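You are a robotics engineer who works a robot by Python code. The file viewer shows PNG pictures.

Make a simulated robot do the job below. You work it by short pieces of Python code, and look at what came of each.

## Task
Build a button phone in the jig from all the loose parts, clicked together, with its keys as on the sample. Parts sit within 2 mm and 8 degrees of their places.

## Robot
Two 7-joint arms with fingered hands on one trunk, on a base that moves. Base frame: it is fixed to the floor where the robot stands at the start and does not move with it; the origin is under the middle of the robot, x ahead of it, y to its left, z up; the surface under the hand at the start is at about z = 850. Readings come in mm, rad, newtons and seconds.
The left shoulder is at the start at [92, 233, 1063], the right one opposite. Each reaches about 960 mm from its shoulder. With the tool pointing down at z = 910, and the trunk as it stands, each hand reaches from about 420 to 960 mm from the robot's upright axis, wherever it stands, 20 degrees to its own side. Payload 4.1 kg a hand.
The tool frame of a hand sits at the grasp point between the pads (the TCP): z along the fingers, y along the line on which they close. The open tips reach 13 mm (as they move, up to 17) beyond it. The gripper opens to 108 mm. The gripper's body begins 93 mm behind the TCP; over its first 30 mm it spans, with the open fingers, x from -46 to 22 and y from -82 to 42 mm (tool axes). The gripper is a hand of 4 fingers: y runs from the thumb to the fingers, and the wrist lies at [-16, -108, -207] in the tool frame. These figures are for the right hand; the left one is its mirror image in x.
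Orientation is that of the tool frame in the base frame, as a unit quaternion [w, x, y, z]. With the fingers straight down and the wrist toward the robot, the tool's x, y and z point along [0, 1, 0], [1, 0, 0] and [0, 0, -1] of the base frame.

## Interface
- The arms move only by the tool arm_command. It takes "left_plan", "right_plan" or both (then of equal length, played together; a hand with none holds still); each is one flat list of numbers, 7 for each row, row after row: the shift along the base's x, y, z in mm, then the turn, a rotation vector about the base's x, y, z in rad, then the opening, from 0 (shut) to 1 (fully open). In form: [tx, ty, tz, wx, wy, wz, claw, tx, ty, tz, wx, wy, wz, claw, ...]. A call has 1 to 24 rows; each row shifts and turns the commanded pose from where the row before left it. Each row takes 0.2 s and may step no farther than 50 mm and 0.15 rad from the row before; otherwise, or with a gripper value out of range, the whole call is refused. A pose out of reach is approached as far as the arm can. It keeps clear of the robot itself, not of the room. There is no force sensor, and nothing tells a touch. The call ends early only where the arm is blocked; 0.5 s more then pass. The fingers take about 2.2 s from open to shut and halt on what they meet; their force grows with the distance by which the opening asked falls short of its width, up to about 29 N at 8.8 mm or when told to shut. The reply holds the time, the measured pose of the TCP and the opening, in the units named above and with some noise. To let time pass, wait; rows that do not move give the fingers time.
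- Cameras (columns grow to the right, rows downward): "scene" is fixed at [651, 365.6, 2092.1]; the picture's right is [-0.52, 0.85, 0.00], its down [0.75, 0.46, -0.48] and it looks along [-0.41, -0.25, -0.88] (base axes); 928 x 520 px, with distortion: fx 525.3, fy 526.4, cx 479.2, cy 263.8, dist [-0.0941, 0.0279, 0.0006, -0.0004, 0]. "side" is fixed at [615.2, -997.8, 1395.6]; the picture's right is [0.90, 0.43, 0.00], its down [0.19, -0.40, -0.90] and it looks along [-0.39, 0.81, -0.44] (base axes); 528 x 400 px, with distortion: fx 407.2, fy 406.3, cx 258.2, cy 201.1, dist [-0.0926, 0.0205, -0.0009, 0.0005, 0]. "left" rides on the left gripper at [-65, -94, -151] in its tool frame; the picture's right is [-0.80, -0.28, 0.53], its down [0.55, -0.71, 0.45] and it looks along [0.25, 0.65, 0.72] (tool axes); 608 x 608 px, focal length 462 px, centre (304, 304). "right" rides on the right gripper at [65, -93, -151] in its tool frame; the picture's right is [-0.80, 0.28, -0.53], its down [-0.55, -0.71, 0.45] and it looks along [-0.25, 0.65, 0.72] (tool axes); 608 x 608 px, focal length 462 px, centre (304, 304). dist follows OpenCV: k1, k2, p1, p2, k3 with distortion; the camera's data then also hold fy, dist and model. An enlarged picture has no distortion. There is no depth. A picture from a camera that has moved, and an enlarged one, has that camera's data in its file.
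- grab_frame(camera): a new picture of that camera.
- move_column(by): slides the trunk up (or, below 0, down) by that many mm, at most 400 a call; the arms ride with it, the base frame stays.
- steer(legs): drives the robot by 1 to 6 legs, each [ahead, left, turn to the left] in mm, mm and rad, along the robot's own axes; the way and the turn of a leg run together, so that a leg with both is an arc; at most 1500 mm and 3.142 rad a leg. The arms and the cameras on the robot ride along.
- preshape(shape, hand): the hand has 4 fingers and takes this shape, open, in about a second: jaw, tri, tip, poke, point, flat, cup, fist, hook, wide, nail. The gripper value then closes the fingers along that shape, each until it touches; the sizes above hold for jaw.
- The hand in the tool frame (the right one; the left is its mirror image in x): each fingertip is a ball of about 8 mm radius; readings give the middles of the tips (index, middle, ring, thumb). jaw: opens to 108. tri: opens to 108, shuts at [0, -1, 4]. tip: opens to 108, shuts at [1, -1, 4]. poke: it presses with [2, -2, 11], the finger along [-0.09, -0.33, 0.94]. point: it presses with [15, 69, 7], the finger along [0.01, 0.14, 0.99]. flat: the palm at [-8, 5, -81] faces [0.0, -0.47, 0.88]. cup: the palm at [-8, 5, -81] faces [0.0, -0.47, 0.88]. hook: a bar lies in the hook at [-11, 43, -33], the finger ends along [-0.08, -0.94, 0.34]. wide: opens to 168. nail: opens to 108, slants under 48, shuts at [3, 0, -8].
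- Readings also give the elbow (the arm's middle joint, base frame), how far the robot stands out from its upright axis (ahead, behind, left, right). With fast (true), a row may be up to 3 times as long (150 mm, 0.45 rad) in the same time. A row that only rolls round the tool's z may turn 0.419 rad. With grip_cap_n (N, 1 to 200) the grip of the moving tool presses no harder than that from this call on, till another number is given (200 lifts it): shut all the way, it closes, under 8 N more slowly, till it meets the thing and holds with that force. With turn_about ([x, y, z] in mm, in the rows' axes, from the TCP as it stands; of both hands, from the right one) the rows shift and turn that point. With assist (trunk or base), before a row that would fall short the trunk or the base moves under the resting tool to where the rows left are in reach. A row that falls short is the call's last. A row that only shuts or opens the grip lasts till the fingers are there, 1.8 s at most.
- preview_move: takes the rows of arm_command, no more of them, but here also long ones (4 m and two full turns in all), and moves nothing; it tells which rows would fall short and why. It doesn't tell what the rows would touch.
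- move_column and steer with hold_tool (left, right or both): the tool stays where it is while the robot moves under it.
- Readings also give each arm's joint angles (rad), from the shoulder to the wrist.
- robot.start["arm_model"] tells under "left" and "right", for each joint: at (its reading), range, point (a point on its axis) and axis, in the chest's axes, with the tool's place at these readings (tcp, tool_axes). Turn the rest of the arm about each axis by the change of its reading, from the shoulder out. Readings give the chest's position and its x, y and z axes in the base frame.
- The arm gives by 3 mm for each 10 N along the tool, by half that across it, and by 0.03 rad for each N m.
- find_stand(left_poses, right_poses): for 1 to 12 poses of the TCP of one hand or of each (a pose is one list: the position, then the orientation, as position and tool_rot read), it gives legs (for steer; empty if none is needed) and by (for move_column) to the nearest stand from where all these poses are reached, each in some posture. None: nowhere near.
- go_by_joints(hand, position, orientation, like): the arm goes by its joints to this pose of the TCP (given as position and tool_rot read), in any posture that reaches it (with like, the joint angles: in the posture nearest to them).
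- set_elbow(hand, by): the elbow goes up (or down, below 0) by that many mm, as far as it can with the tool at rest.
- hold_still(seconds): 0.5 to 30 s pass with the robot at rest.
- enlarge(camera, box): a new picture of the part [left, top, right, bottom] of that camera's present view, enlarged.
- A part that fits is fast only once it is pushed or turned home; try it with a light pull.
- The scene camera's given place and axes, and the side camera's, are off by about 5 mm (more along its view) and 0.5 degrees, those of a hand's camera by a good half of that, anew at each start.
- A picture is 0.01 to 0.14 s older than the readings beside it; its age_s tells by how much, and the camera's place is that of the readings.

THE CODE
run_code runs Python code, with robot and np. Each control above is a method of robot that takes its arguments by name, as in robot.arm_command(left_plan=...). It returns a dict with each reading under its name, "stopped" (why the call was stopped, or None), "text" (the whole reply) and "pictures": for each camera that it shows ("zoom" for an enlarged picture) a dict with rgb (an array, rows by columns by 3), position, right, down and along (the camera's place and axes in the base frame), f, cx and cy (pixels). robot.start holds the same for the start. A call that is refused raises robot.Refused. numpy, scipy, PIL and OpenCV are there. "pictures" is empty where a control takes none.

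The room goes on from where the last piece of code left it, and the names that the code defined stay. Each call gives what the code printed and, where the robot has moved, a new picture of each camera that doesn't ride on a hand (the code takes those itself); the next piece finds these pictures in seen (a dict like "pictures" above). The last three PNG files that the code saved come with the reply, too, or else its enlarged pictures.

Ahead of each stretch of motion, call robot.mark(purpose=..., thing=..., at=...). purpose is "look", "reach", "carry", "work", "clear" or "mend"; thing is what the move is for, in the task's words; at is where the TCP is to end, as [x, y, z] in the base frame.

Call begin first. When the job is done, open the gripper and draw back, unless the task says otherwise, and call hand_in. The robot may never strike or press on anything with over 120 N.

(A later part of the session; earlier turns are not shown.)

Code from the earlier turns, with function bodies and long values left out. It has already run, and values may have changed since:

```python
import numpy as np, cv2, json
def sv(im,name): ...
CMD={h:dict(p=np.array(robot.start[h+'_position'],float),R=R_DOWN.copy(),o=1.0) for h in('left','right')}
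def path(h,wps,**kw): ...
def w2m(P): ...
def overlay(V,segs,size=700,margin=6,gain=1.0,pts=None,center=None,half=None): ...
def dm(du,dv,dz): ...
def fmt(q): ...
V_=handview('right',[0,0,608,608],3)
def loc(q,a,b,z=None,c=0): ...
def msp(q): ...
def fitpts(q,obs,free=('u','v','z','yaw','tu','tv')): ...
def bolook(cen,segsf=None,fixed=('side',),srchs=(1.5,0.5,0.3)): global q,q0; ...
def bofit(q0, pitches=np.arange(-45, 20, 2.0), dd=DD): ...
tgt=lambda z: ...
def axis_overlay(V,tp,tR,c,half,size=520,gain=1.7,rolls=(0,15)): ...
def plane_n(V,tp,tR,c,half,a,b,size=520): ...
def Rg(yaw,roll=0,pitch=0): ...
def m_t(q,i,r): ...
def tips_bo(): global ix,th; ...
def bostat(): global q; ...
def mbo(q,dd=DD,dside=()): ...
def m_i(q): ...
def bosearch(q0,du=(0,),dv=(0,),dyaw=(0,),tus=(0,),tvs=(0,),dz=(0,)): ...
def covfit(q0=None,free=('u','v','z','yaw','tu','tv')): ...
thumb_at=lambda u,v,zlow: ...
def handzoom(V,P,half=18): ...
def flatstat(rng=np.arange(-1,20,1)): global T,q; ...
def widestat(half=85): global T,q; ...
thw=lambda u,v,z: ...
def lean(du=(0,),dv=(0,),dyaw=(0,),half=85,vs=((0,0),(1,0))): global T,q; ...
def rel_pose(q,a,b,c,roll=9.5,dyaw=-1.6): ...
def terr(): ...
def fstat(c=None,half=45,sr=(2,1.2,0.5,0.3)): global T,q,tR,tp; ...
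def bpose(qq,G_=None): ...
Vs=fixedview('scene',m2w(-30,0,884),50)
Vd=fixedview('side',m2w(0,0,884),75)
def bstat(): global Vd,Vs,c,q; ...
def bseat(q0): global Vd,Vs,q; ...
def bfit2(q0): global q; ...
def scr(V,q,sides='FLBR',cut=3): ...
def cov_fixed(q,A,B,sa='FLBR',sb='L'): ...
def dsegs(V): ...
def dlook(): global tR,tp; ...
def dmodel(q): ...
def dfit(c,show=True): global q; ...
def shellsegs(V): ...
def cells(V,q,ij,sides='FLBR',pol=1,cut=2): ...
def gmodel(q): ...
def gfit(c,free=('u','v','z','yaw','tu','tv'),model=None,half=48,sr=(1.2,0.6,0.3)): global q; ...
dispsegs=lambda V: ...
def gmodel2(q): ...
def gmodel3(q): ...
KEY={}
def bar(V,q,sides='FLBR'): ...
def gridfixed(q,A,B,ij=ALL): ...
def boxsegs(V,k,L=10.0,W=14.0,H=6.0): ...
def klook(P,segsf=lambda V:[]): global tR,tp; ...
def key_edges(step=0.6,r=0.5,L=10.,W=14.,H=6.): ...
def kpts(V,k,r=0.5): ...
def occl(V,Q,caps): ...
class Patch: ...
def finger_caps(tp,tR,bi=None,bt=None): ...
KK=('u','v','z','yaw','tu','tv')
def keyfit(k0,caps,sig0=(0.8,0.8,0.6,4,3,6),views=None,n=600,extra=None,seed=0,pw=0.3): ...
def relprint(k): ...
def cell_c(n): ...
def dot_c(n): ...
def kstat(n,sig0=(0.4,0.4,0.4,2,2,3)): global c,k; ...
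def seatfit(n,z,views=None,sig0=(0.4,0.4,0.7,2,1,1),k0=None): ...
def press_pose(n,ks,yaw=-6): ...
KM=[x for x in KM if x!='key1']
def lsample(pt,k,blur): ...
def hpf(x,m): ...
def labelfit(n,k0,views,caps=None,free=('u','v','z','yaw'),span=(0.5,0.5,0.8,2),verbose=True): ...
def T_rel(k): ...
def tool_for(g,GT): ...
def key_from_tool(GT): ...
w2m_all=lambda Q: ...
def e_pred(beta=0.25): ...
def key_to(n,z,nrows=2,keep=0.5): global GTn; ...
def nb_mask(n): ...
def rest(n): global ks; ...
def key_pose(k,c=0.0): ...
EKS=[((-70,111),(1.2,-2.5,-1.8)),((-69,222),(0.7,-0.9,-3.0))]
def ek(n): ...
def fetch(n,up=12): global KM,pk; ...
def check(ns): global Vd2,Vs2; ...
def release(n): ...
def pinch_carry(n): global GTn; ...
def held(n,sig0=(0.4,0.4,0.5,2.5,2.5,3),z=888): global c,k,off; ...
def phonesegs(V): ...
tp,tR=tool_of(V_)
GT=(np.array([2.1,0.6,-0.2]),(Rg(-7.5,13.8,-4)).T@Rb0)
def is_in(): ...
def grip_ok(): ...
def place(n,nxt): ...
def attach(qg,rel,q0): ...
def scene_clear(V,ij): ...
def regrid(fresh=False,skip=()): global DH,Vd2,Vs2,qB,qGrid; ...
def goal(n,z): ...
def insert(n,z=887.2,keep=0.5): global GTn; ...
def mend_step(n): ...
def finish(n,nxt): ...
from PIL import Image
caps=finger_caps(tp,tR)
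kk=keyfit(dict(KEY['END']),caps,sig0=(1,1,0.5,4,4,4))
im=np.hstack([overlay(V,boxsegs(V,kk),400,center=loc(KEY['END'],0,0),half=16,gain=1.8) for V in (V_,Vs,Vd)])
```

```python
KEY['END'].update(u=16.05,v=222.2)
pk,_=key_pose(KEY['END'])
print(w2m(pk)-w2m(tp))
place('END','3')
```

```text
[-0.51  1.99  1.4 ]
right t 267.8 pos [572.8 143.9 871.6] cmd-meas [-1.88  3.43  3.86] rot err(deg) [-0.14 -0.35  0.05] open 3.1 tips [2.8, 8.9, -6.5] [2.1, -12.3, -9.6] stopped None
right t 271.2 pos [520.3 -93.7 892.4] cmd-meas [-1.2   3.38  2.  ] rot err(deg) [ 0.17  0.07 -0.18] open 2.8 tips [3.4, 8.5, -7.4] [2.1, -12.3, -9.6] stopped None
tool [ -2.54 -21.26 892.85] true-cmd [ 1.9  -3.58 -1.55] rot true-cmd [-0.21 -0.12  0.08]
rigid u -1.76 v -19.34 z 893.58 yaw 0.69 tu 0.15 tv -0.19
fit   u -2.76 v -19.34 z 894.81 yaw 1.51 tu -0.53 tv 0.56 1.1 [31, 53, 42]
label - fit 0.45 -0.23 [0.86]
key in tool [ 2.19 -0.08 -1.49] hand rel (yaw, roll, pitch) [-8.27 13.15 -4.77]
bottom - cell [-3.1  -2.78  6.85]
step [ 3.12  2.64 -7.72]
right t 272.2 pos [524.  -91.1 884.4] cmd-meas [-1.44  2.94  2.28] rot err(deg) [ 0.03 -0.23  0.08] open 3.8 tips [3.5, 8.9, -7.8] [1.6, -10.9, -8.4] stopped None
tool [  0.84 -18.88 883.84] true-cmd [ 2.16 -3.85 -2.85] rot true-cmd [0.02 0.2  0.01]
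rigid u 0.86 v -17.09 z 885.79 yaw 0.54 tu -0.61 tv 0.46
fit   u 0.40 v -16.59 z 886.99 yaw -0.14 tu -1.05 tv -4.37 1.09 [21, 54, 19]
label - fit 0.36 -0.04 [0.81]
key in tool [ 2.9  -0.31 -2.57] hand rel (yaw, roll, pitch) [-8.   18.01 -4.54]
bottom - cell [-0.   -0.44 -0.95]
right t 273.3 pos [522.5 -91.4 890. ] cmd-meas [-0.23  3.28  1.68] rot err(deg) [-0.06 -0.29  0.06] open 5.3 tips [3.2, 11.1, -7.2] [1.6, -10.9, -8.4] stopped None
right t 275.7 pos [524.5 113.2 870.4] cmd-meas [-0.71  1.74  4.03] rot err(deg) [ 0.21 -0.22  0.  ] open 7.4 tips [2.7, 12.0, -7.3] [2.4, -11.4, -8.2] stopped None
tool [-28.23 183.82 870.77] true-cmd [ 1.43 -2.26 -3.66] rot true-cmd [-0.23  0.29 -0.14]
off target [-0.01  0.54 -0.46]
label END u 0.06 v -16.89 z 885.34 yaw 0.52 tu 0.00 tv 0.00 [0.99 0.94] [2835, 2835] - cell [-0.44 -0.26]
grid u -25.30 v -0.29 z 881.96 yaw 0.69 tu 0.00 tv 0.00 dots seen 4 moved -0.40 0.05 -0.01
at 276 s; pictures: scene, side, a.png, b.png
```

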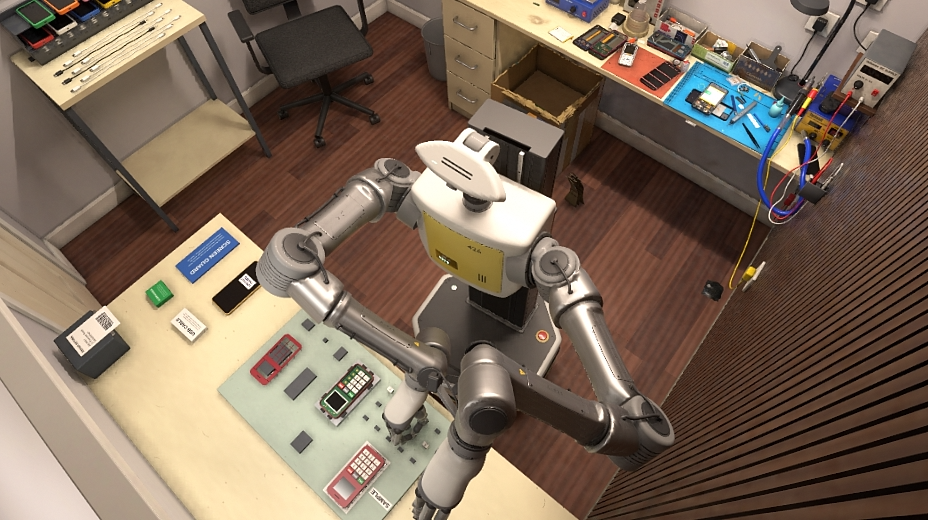

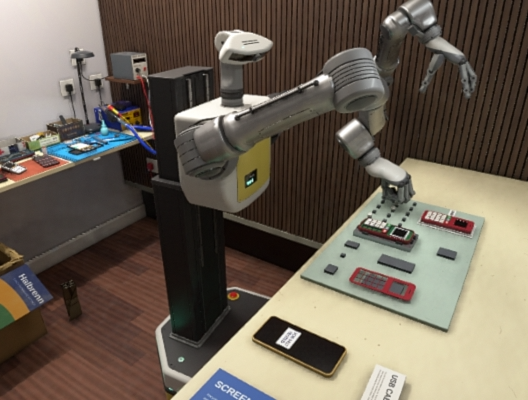

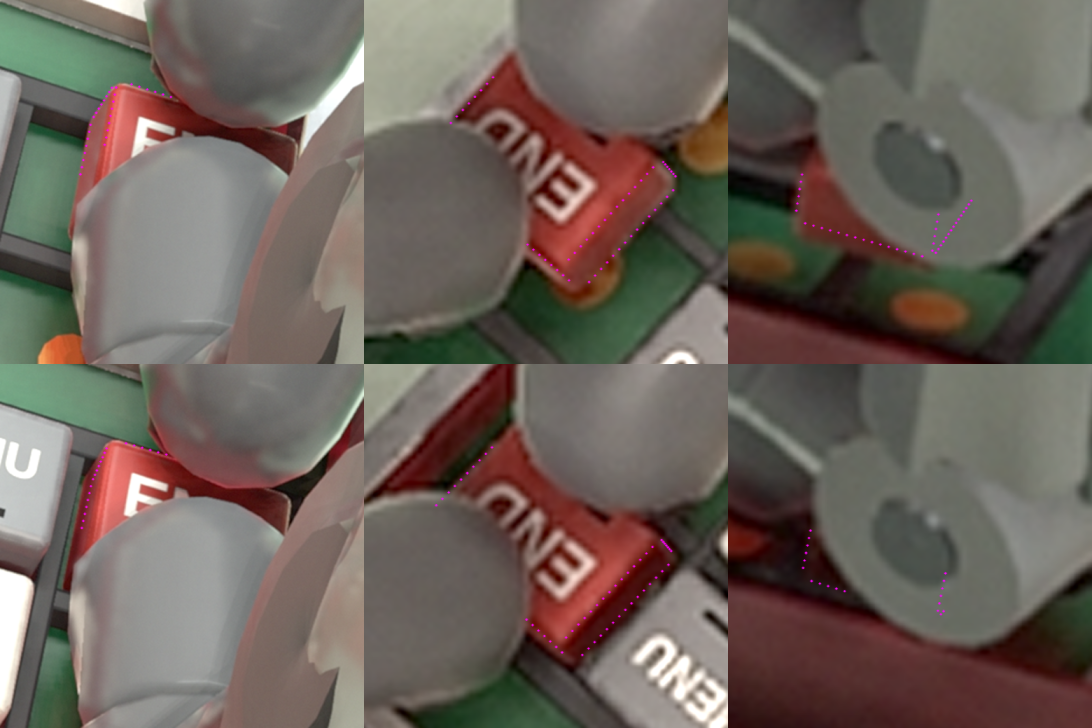

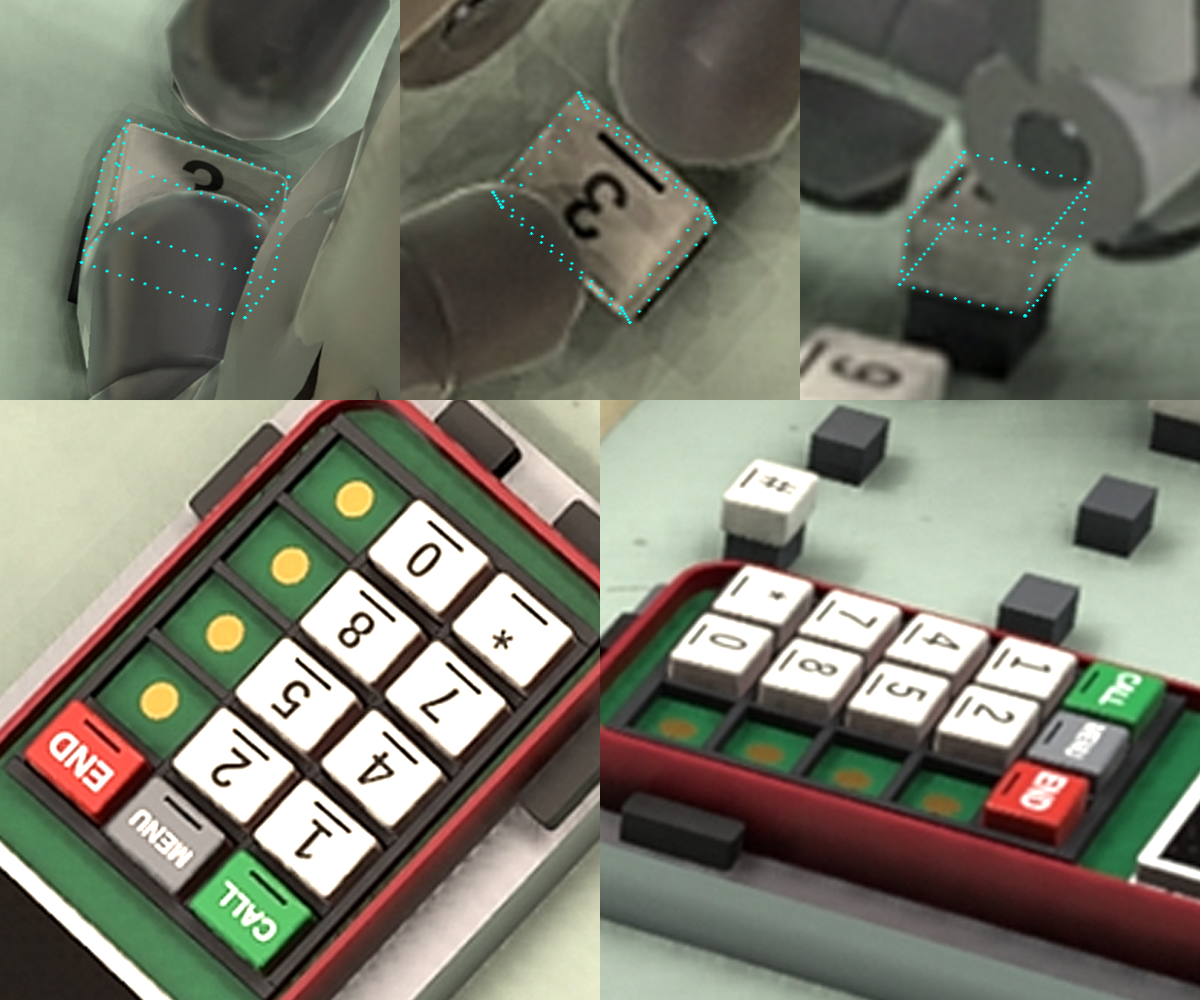

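```python
place('3','6')
```

```text
right t 277.3 pos [524.6 112.2 870.7] cmd-meas [-0.88  2.2   4.19] rot err(deg) [ 0.21 -0.22  0.  ] open 2.9 tips [3.1, 11.0, -7.5] [2.0, -9.6, -8.6] stopped None
right t 279.9 pos [504.9 -90.9 894.1] cmd-meas [1.26 2.81 0.67] rot err(deg) [ 0.12 -0.26 -0.07] open 2.9 tips [3.1, 11.0, -7.5] [2.0, -9.6, -8.6] stopped None
tool [-16.97 -21.6  893.92] true-cmd [ 0.6  -4.25 -0.85] rot true-cmd [-0.12  0.2   0.07]
rigid u -16.18 v -19.68 z 894.65 yaw 0.67 tu -0.19 tv -0.15
fit   u -15.96 v -19.06 z 895.42 yaw 1.32 tu 1.29 tv 1.78 1.49 [41, 54, 40]
label - fit 0.09 -0.18 [0.9]
key in tool [ 2.81  0.86 -0.81] hand rel (yaw, roll, pitch) [-8.04 11.68 -2.81]
bottom - cell [-3.27 -2.24  7.47]
step [ 3.1   1.9  -7.61]
right t 280.9 pos [510.  -89.1 885.4] cmd-meas [-0.5   2.44  1.76] rot err(deg) [ 0.1  -0.12 -0.01] open 2.7 tips [3.1, 11.0, -7.5] [2.0, -9.6, -8.6] stopped None
tool [-13.87 -19.53 885.56] true-cmd [ 0.59 -4.08 -1.6 ] rot true-cmd [-0.13  0.07 -0.05]
rigid u -12.76 v -17.09 z 887.02 yaw 0.47 tu 0.78 tv 0.89
fit   u -12.76 v -16.66 z 887.00 yaw 0.64 tu 1.76 tv -5.63 1.21 [29, 52, 35]
label - fit 0.21 0.28 [0.9]
key in tool [ 3.4   0.91 -0.65] hand rel (yaw, roll, pitch) [-8.37 18.   -0.9 ]
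bottom - cell [ 0.06 -0.35 -0.93]
right t 282.1 pos [509.9 -90.4 892.1] cmd-meas [-0.69  3.79  0.06] rot err(deg) [ 0.1  -0.12 -0.01] open 4.7 tips [3.1, 10.9, -6.9] [1.3, -11.2, -9.6] stopped None
right t 284.8 pos [531.3 147.6 872.8] cmd-meas [-2.17  3.84  2.1 ] rot err(deg) [-0.04 -0.27 -0.02] open 8.6 tips [3.4, 11.8, -7.1] [1.8, -12.4, -8.8] stopped None
tool [-27.14 218.28 872.83] true-cmd [ 2.55 -4.69 -2.07] rot true-cmd [0.03 0.27 0.  ]
off target [ 1.08 -2.    1.6 ]
label 3 u -12.30 v -16.76 z 885.37 yaw 1.04 tu 0.00 tv 0.00 [1.   0.98] [2835, 2835] - cell [ 0.2  -0.03]
label END u 0.61 v -16.87 z 885.34 yaw 1.03 tu 0.00 tv 0.00 [0.99 0.94] [2835, 2835] - cell [ 0.51 -0.29]
grid u -25.30 v -0.35 z 881.96 yaw 0.73 tu 0.00 tv 0.00 dots seen 3 moved 0.00 -0.06 0.04
at 285 s; pictures: scene, side, a.png, b.png
```

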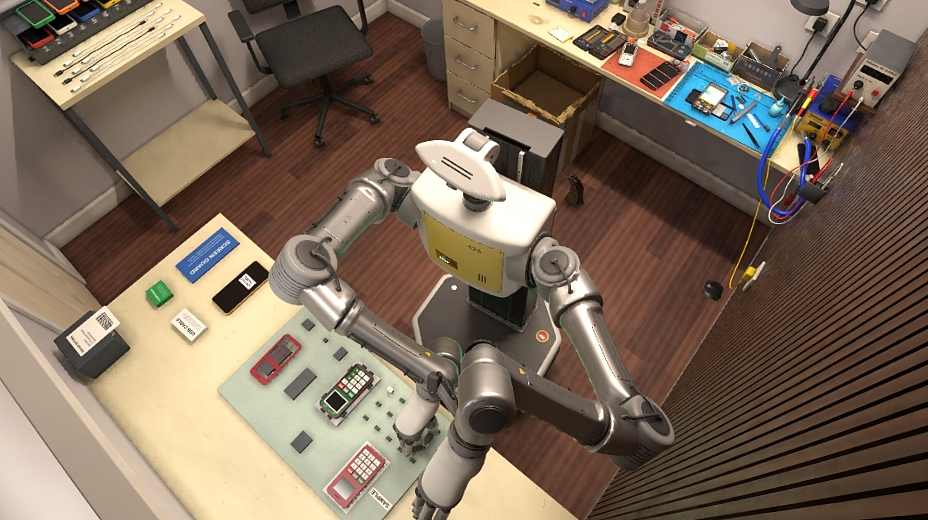

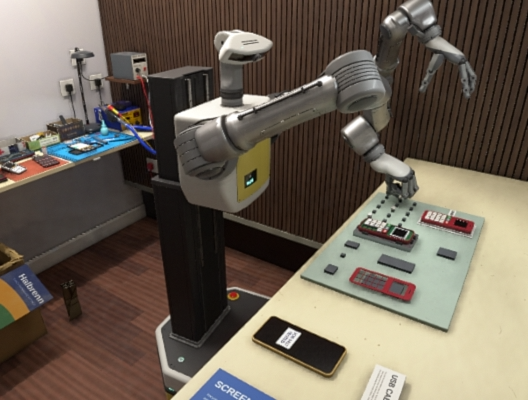

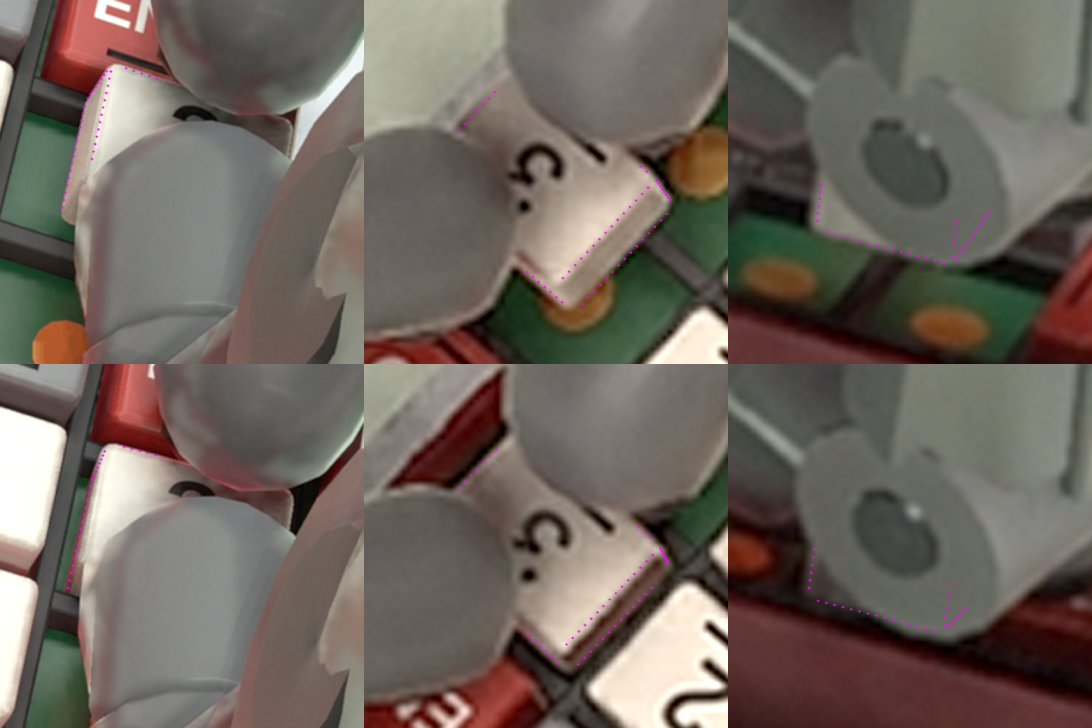

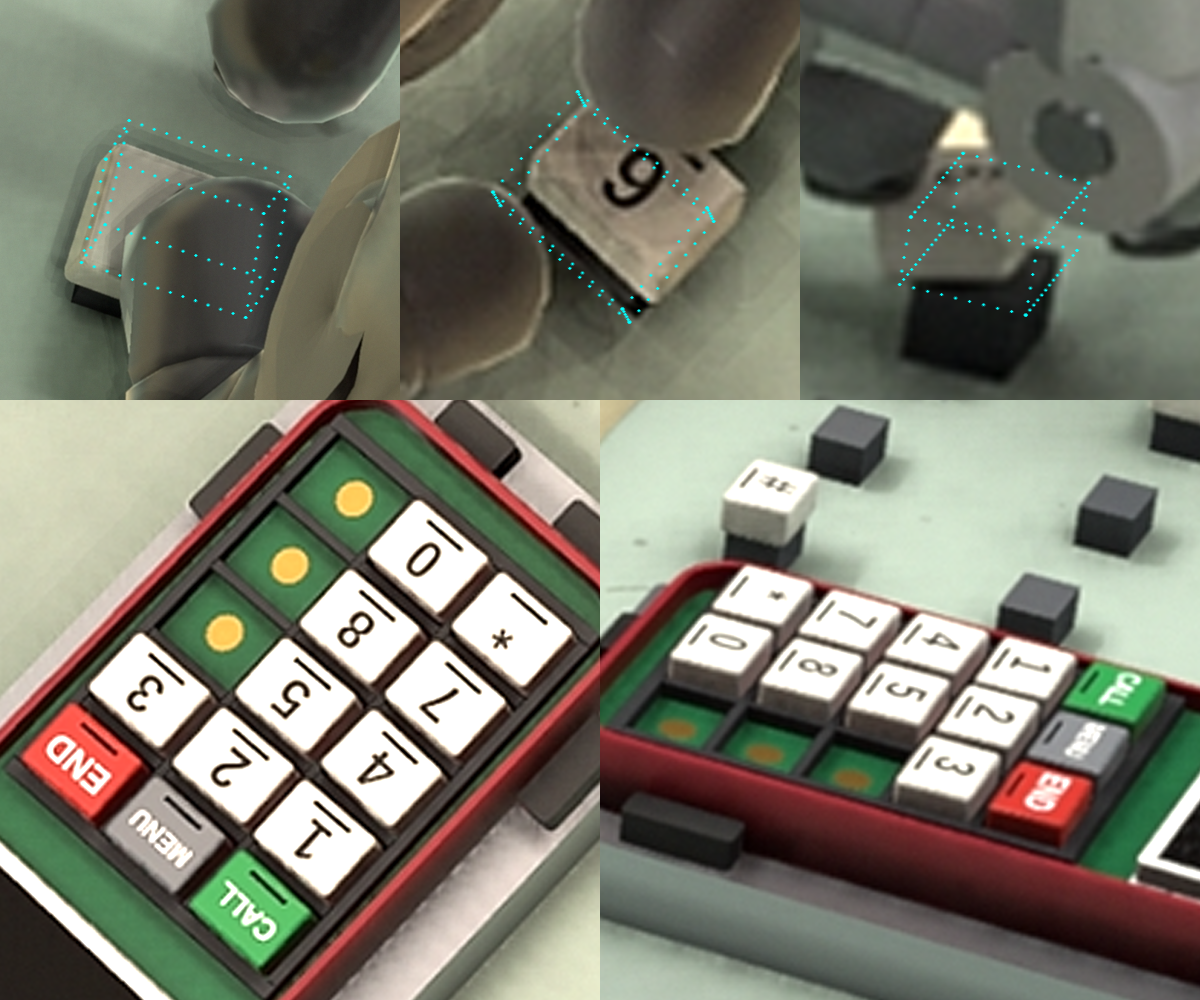

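```python
print(KEY['6'])
c0=loc(KEY['6'],0,0)
im=np.hstack([overlay(V,[],600,center=c0,half=16,gain=2.0) for V in (V_,Vs,Vd)])
sv(im,'a.png')
```

```text
{'u': -27.05, 'v': 222.1, 'z': 871.8, 'yaw': 0, 'tu': 0, 'tv': 0}
at 285 s; pictures: a.png
```

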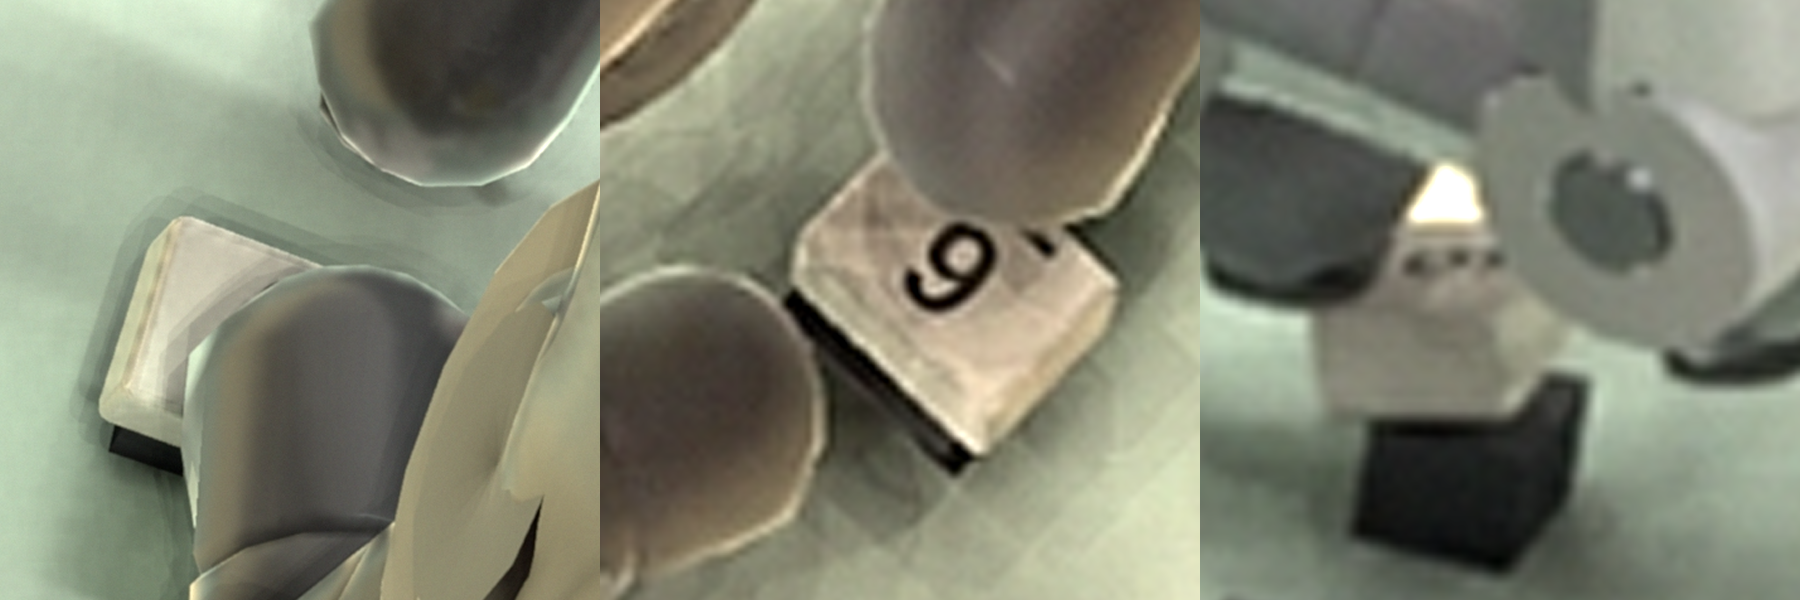

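```python
caps=finger_caps(tp,tR)
res=[]
for tu,tv,sd in ((12,0,0),(12,-12,1),(-12,0,2),(12,12,3),(15,-20,4),(-12,-12,5)):
    kk=keyfit(dict(KEY['6'],u=-29,v=223,z=873,tu=tu,tv=tv),caps,sig0=(1.2,1.2,1,5,8,8),seed=sd,n=900)
    print(fmt(kk),round(kk['score'],2),kk['n']); res.append(kk)
kk=max(res,key=lambda a:a['score']*sum(a['n']))
im=np.hstack([overlay(V,boxsegs(V,kk),600,center=c0,half=16,gain=2.0) for V in (V_,Vs,Vd)])
sv(im,'a.png')
```

```text
u -30.08 v 223.47 z 872.12 yaw -1.77 tu 10.51 tv -2.79 1.24 [38, 82, 48]
u -30.09 v 223.49 z 872.13 yaw -1.78 tu 10.58 tv -3.03 1.22 [38, 83, 48]
u -29.12 v 223.57 z 872.01 yaw -4.48 tu -3.37 tv -4.75 1.21 [38, 44, 51]
u -30.30 v 223.12 z 872.23 yaw -1.25 tu 12.98 tv 1.37 1.14 [59, 87, 47]
u -30.07 v 223.49 z 872.12 yaw -1.90 tu 10.26 tv -3.05 1.21 [38, 82, 48]
u -28.41 v 224.16 z 871.99 yaw -11.00 tu -25.39 tv -19.49 1.08 [37, 53, 48]
at 285 s; pictures: a.png
```

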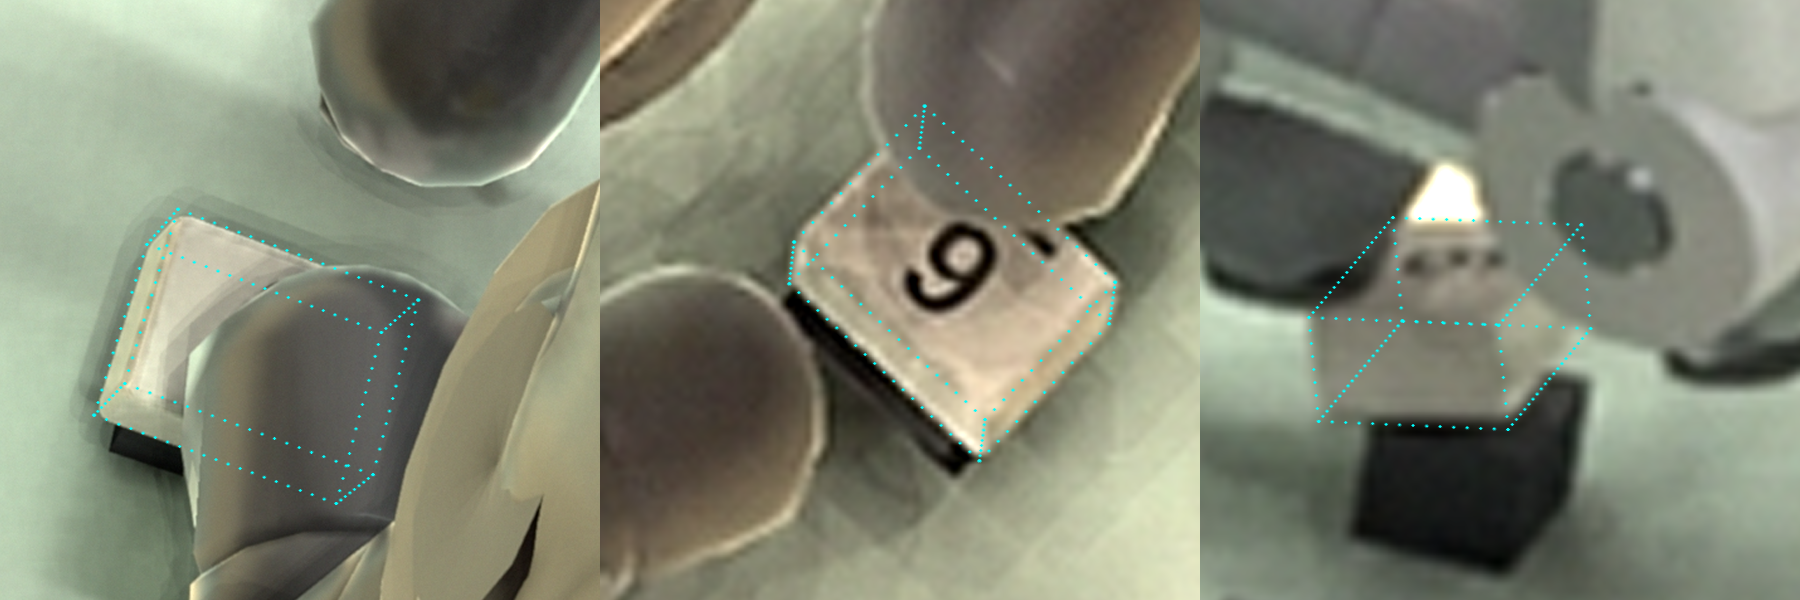

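```python
KEY['6'].update(u=-28.95,v=223.2,yaw=-1.8)
pk,Rk=key_pose(KEY['6']); d=w2m(pk)-w2m(tp); print(d)
p0=CMD['right']['p'].copy()
robot.mark(purpose='mend',thing='key 6',at=[float(x) for x in pk])
path('right',[dict(p=p0+[0,0,2.6],n=2),dict(p=p0+dm(d[0],d[1],2.6),R=Rk,n=2)],grip_cap_n=4)
klook(loc(KEY['6'],0,0)); caps=finger_caps(tp,tR)
kk=keyfit(dict(KEY['6']),caps,sig0=(1,1,0.5,4,4,4)); print(fmt(kk),kk['score'],kk['n'])
kl=labelfit('6',{a:KEY['6'][a] for a in KK},(Vs,),caps,free=('u','v','yaw'),span=(1.2,1.2,4),verbose=True)
im=np.hstack([overlay(V,boxsegs(V,kk),500,center=c0,half=16,gain=2.0) for V in (V_,Vs,Vd)])
sv(im,'a.png')
```

```text
[-3.04  3.13 -1.6 ]
right t 286.1 pos [527.4 150.7 874.5] cmd-meas [-0.82  4.28  3.  ] rot err(deg) [ 0.13 -0.33  0.08] open 7.8 tips [3.4, 11.8, -7.1] [1.0, -11.8, -8.7] stopped None
tool [-31.88 222.15 873.54] true-cmd [ 0.85 -3.95 -3.96] rot true-cmd [-0.12  0.35 -0.08]
u -29.01 v 223.44 z 871.31 yaw -0.41 tu 2.94 tv -3.02 1.1538720146273522 [34, 56, 52]
label 6 u -28.76 v 223.17 z 871.80 yaw -1.51 tu 0.00 tv 0.00 [0.95] [1291] - cell [ -3.68 240.12]
at 286 s; pictures: scene, side, a.png
```

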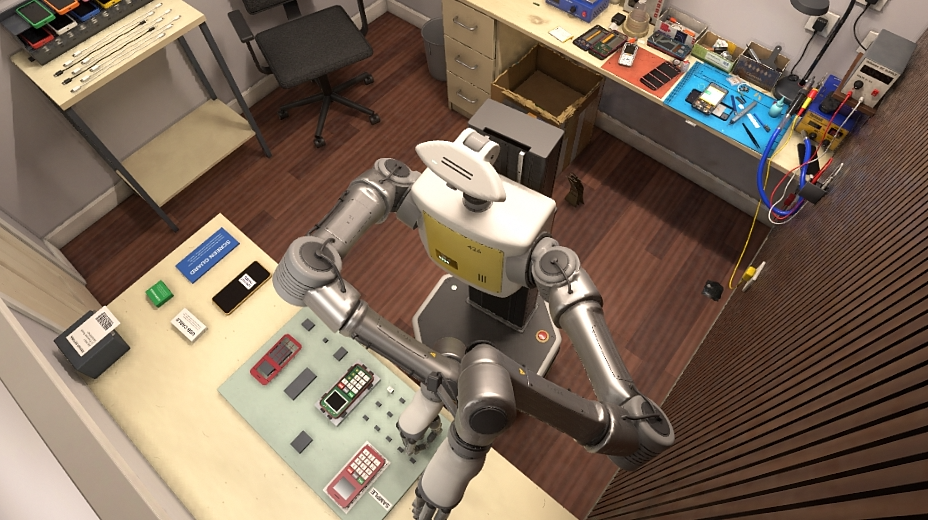

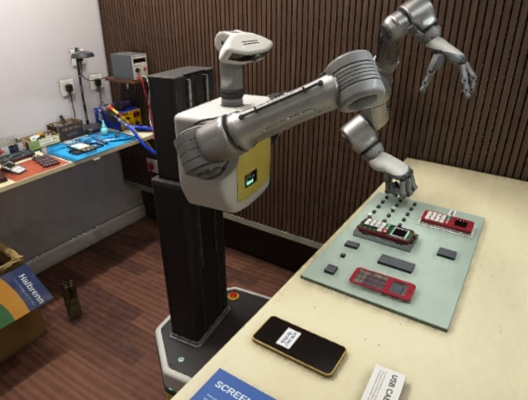

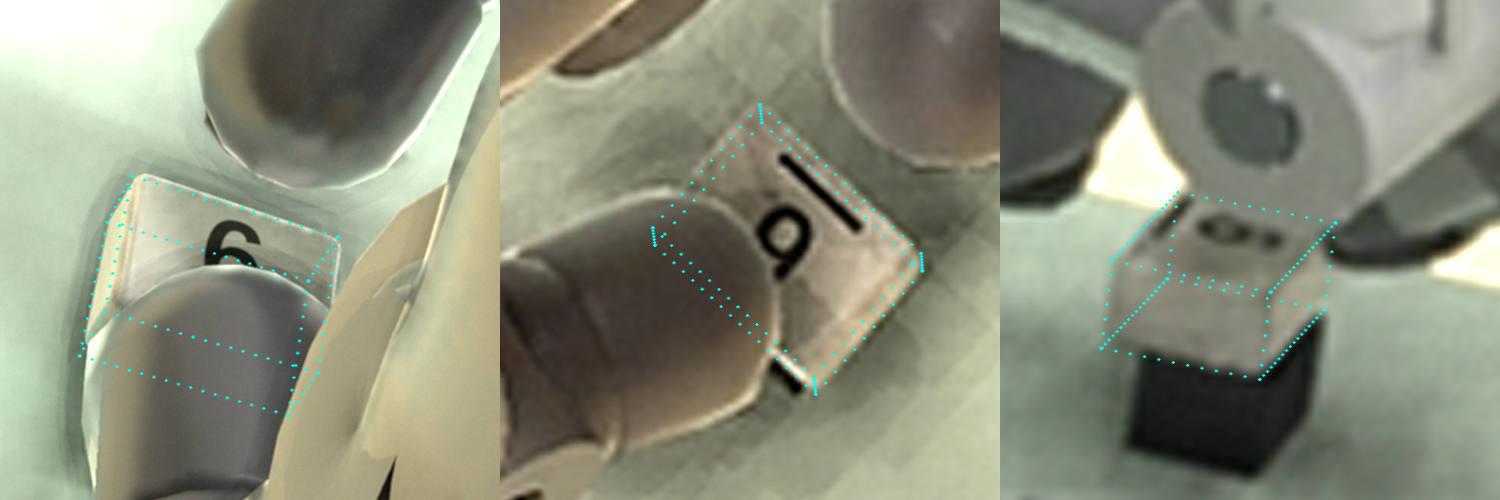

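```python
KEY['6'].update(u=-28.8,v=223.2,yaw=-1.5)
pk,Rk=key_pose(KEY['6']); print(w2m(pk)-w2m(tp))
robot.mark(purpose='reach',thing='key 6',at=[float(x) for x in pk])
p0=CMD['right']['p'].copy()
path('right',[dict(p=p0+dm(1.1,-0.4,-0.8),n=1),dict(p=p0+dm(1.1,-0.4,-2.8),n=1)],grip_cap_n=4)
klook(loc(KEY['6'],0,0)); caps=finger_caps(tp,tR); print('off',w2m(tp)-w2m(pk))
kl=labelfit('6',{a:KEY['6'][a] for a in KK},(Vs,),caps,free=('u','v','yaw'),span=(1.2,1.2,4),verbose=True)
im=np.hstack([overlay(V,boxsegs(V,KEY['6']),500,center=c0,half=16,gain=2.0) for V in (V_,Vs,Vd)])
sv(im,'a.png')
```

```text
[ 1.87 -0.74 -2.31]
right t 286.8 pos [528.  152.3 872.7] cmd-meas [-0.39  2.13  2.  ] rot err(deg) [ 0.13 -0.33  0.08] open 7.8 tips [3.4, 11.8, -7.1] [1.0, -11.8, -8.7] stopped None
tool [-31.31 222.47 871.67] true-cmd [ 0.32 -3.23 -3.03] rot true-cmd [-0.13  0.35 -0.1 ]
off [-1.29  1.06  0.44]
label 6 u -28.75 v 223.17 z 871.80 yaw -1.15 tu 0.00 tv 0.00 [0.98] [1323] - cell [ -3.66 240.11]
at 287 s; pictures: scene, side, a.png
```

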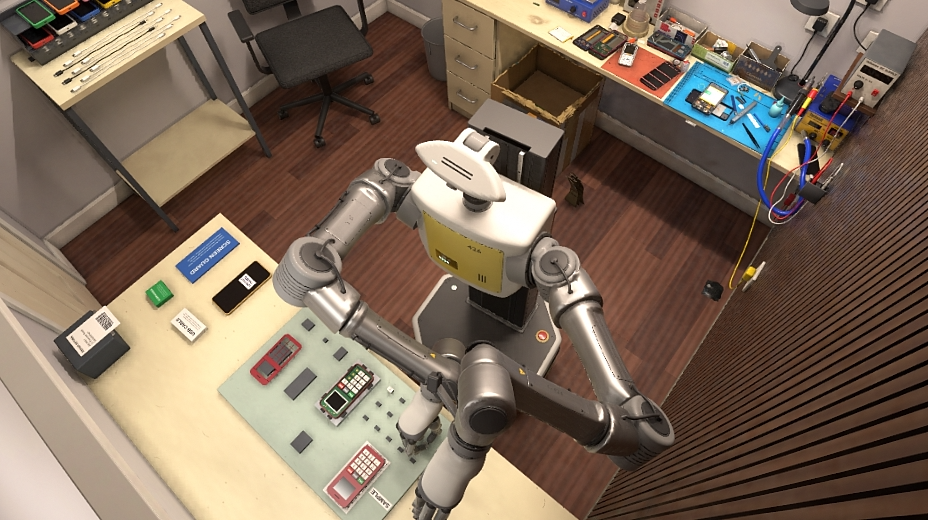

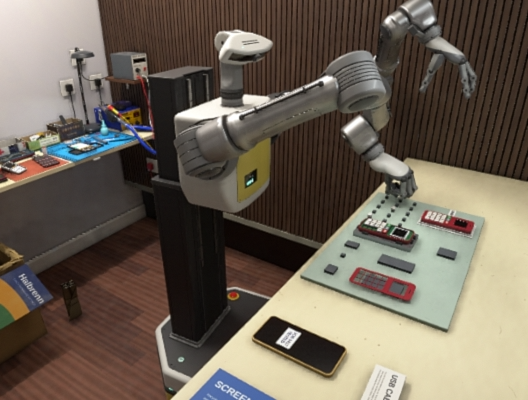

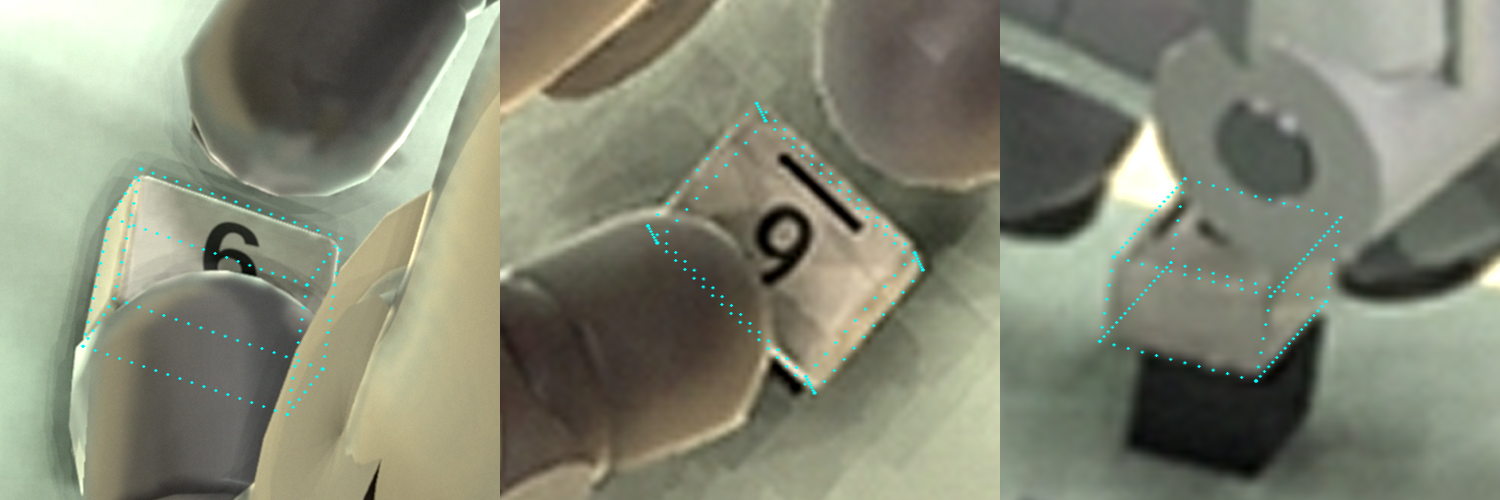

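```python
def fetch(n,up=12):
    global KM,pk
    pk,Rk=key_pose(KEY[n]); p1=pk-ek(n)+dm(-0.5,0.4,0.9); p0=CMD['right']['p'].copy()
    d=w2m(p1)-w2m(p0); dist=np.hypot(d[0],d[1]); un=np.array([d[0],d[1],0])/dist
    a=p0+dm(*(un*5)); a[2]=max(p0[2]+3,898); b=p1-dm(*(un*7))+[0,0,20]
    robot.mark(purpose='reach',thing='key '+n,at=[float(x) for x in pk])
    path('right',[dict(p=a,n=1,ease=False),dict(p=b,R=Rk,o=9.5/108,n=int(np.ceil(dist/36))+1),dict(p=p1+[0,0,7],n=1,ease=False),dict(p=p1+[0,0,2.5],n=1,ease=False),dict(p=p1,n=1,ease=False)],grip_cap_n=4)
    KM=[x for x in KM if x!='key'+n]
    klook(loc(KEY[n],0,0)); EKS.append(((KEY[n]['u'],KEY[n]['v']),tuple(w2m(tp)-w2m(V_.cmd['p'])))); print('off target',w2m(tp)-w2m(pk))
    return np.hstack([overlay(V,boxsegs(V,KEY[n]),400,center=loc(KEY[n],0,0),half=16,gain=1.5) for V in (V_,Vs,Vd)])
print(KEY['9'],KEY['#'],ek('9'),ek('#'))
place('6','9')
```

```text
{'u': -27.05, 'v': 148.1, 'z': 871.8, 'yaw': 0, 'tu': 0, 'tv': 0} {'u': -69.1, 'v': 74.15, 'z': 871.8, 'yaw': 0, 'tu': 0, 'tv': 0} [ 1.11 -3.03 -2.34] [ 1.22 -3.13 -2.05]
right t 288.2 pos [529.1 150.8 872.4] cmd-meas [-0.37  2.39  1.87] rot err(deg) [ 0.13 -0.33  0.08] open 1.7 tips [2.4, 8.6, -7.3] [2.4, -9.9, -9.9] stopped None
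right t 291.0 pos [494.7 -90.2 894.3] cmd-meas [-0.84  3.58  0.61] rot err(deg) [ 0.3  -0.13 -0.01] open 1.7 tips [2.4, 8.6, -7.3] [2.4, -9.9, -9.9] stopped None
tool [-28.29 -21.77 893.5 ] true-cmd [ 1.65 -4.08 -1.41] rot true-cmd [-0.29  0.1  -0.18]
rigid u -27.50 v -19.86 z 894.22 yaw 0.45 tu -0.06 tv -0.30
fit   u -27.48 v -20.89 z 894.14 yaw 1.94 tu 1.14 tv 0.92 1.26 [25, 53, 45]
label - fit -0.12 -0.42 [0.87]
key in tool [ 0.88  0.69 -0.4 ] hand rel (yaw, roll, pitch) [-8.91 12.4  -3.  ]
bottom - cell [-2.36 -4.05  6.18]
step [ 2.39  4.01 -6.69]
right t 291.8 pos [497.3 -85.3 887.1] cmd-meas [-0.49  2.3   1.11] rot err(deg) [ 0.27 -0.02 -0.13] open 1.6 tips [2.4, 8.6, -7.3] [2.4, -9.9, -9.9] stopped None
tool [-26.13 -17.34 886.73] true-cmd [ 1.42 -3.66 -1.48] rot true-cmd [-0.25 -0.02  0.11]
rigid u -25.38 v -16.67 z 887.36 yaw 0.92 tu 0.69 tv 0.52
fit   u -24.94 v -16.59 z 887.37 yaw 2.04 tu -0.66 tv -4.23 1.31 [24, 53, 38]
label - fit -0.07 -0.12 [0.88]
key in tool [ 0.94  1.08 -0.36] hand rel (yaw, roll, pitch) [-10.36  17.31  -3.5 ]
bottom - cell [ 0.05 -0.16 -0.58]
right t 292.9 pos [497.3 -86.  891.8] cmd-meas [-0.79  3.04  1.41] rot err(deg) [ 0.27 -0.02 -0.13] open 5.6 tips [2.8, 10.7, -6.9] [1.9, -12.5, -8.8] stopped None
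right t 295.3 pos [520.6  75.9 874. ] cmd-meas [-2.72  2.95  0.47] rot err(deg) [ 0.12 -0.29 -0.01] open 8.0 tips [2.7, 11.8, -7.1] [1.0, -12.7, -8.5] stopped None
tool [-28.23 147.35 872.59] true-cmd [ 2.03 -2.16 -1.88] rot true-cmd [-0.13  0.32 -0.09]
off target [-0.01  1.07  1.36]
label 6 u -25.23 v -17.16 z 885.35 yaw 0.43 tu 0.00 tv 0.00 [0.99 0.98] [2835, 2835] - cell [-0.15 -0.21]
label 3 u -12.37 v -16.76 z 885.37 yaw 1.00 tu 0.00 tv 0.00 [1.   0.98] [2835, 2835] - cell [0.11 0.03]
grid u -25.41 v -0.30 z 881.96 yaw 0.82 tu 0.00 tv 0.00 dots seen 2 moved -0.11 0.05 0.08
at 295 s; pictures: scene, side, a.png, b.png
```

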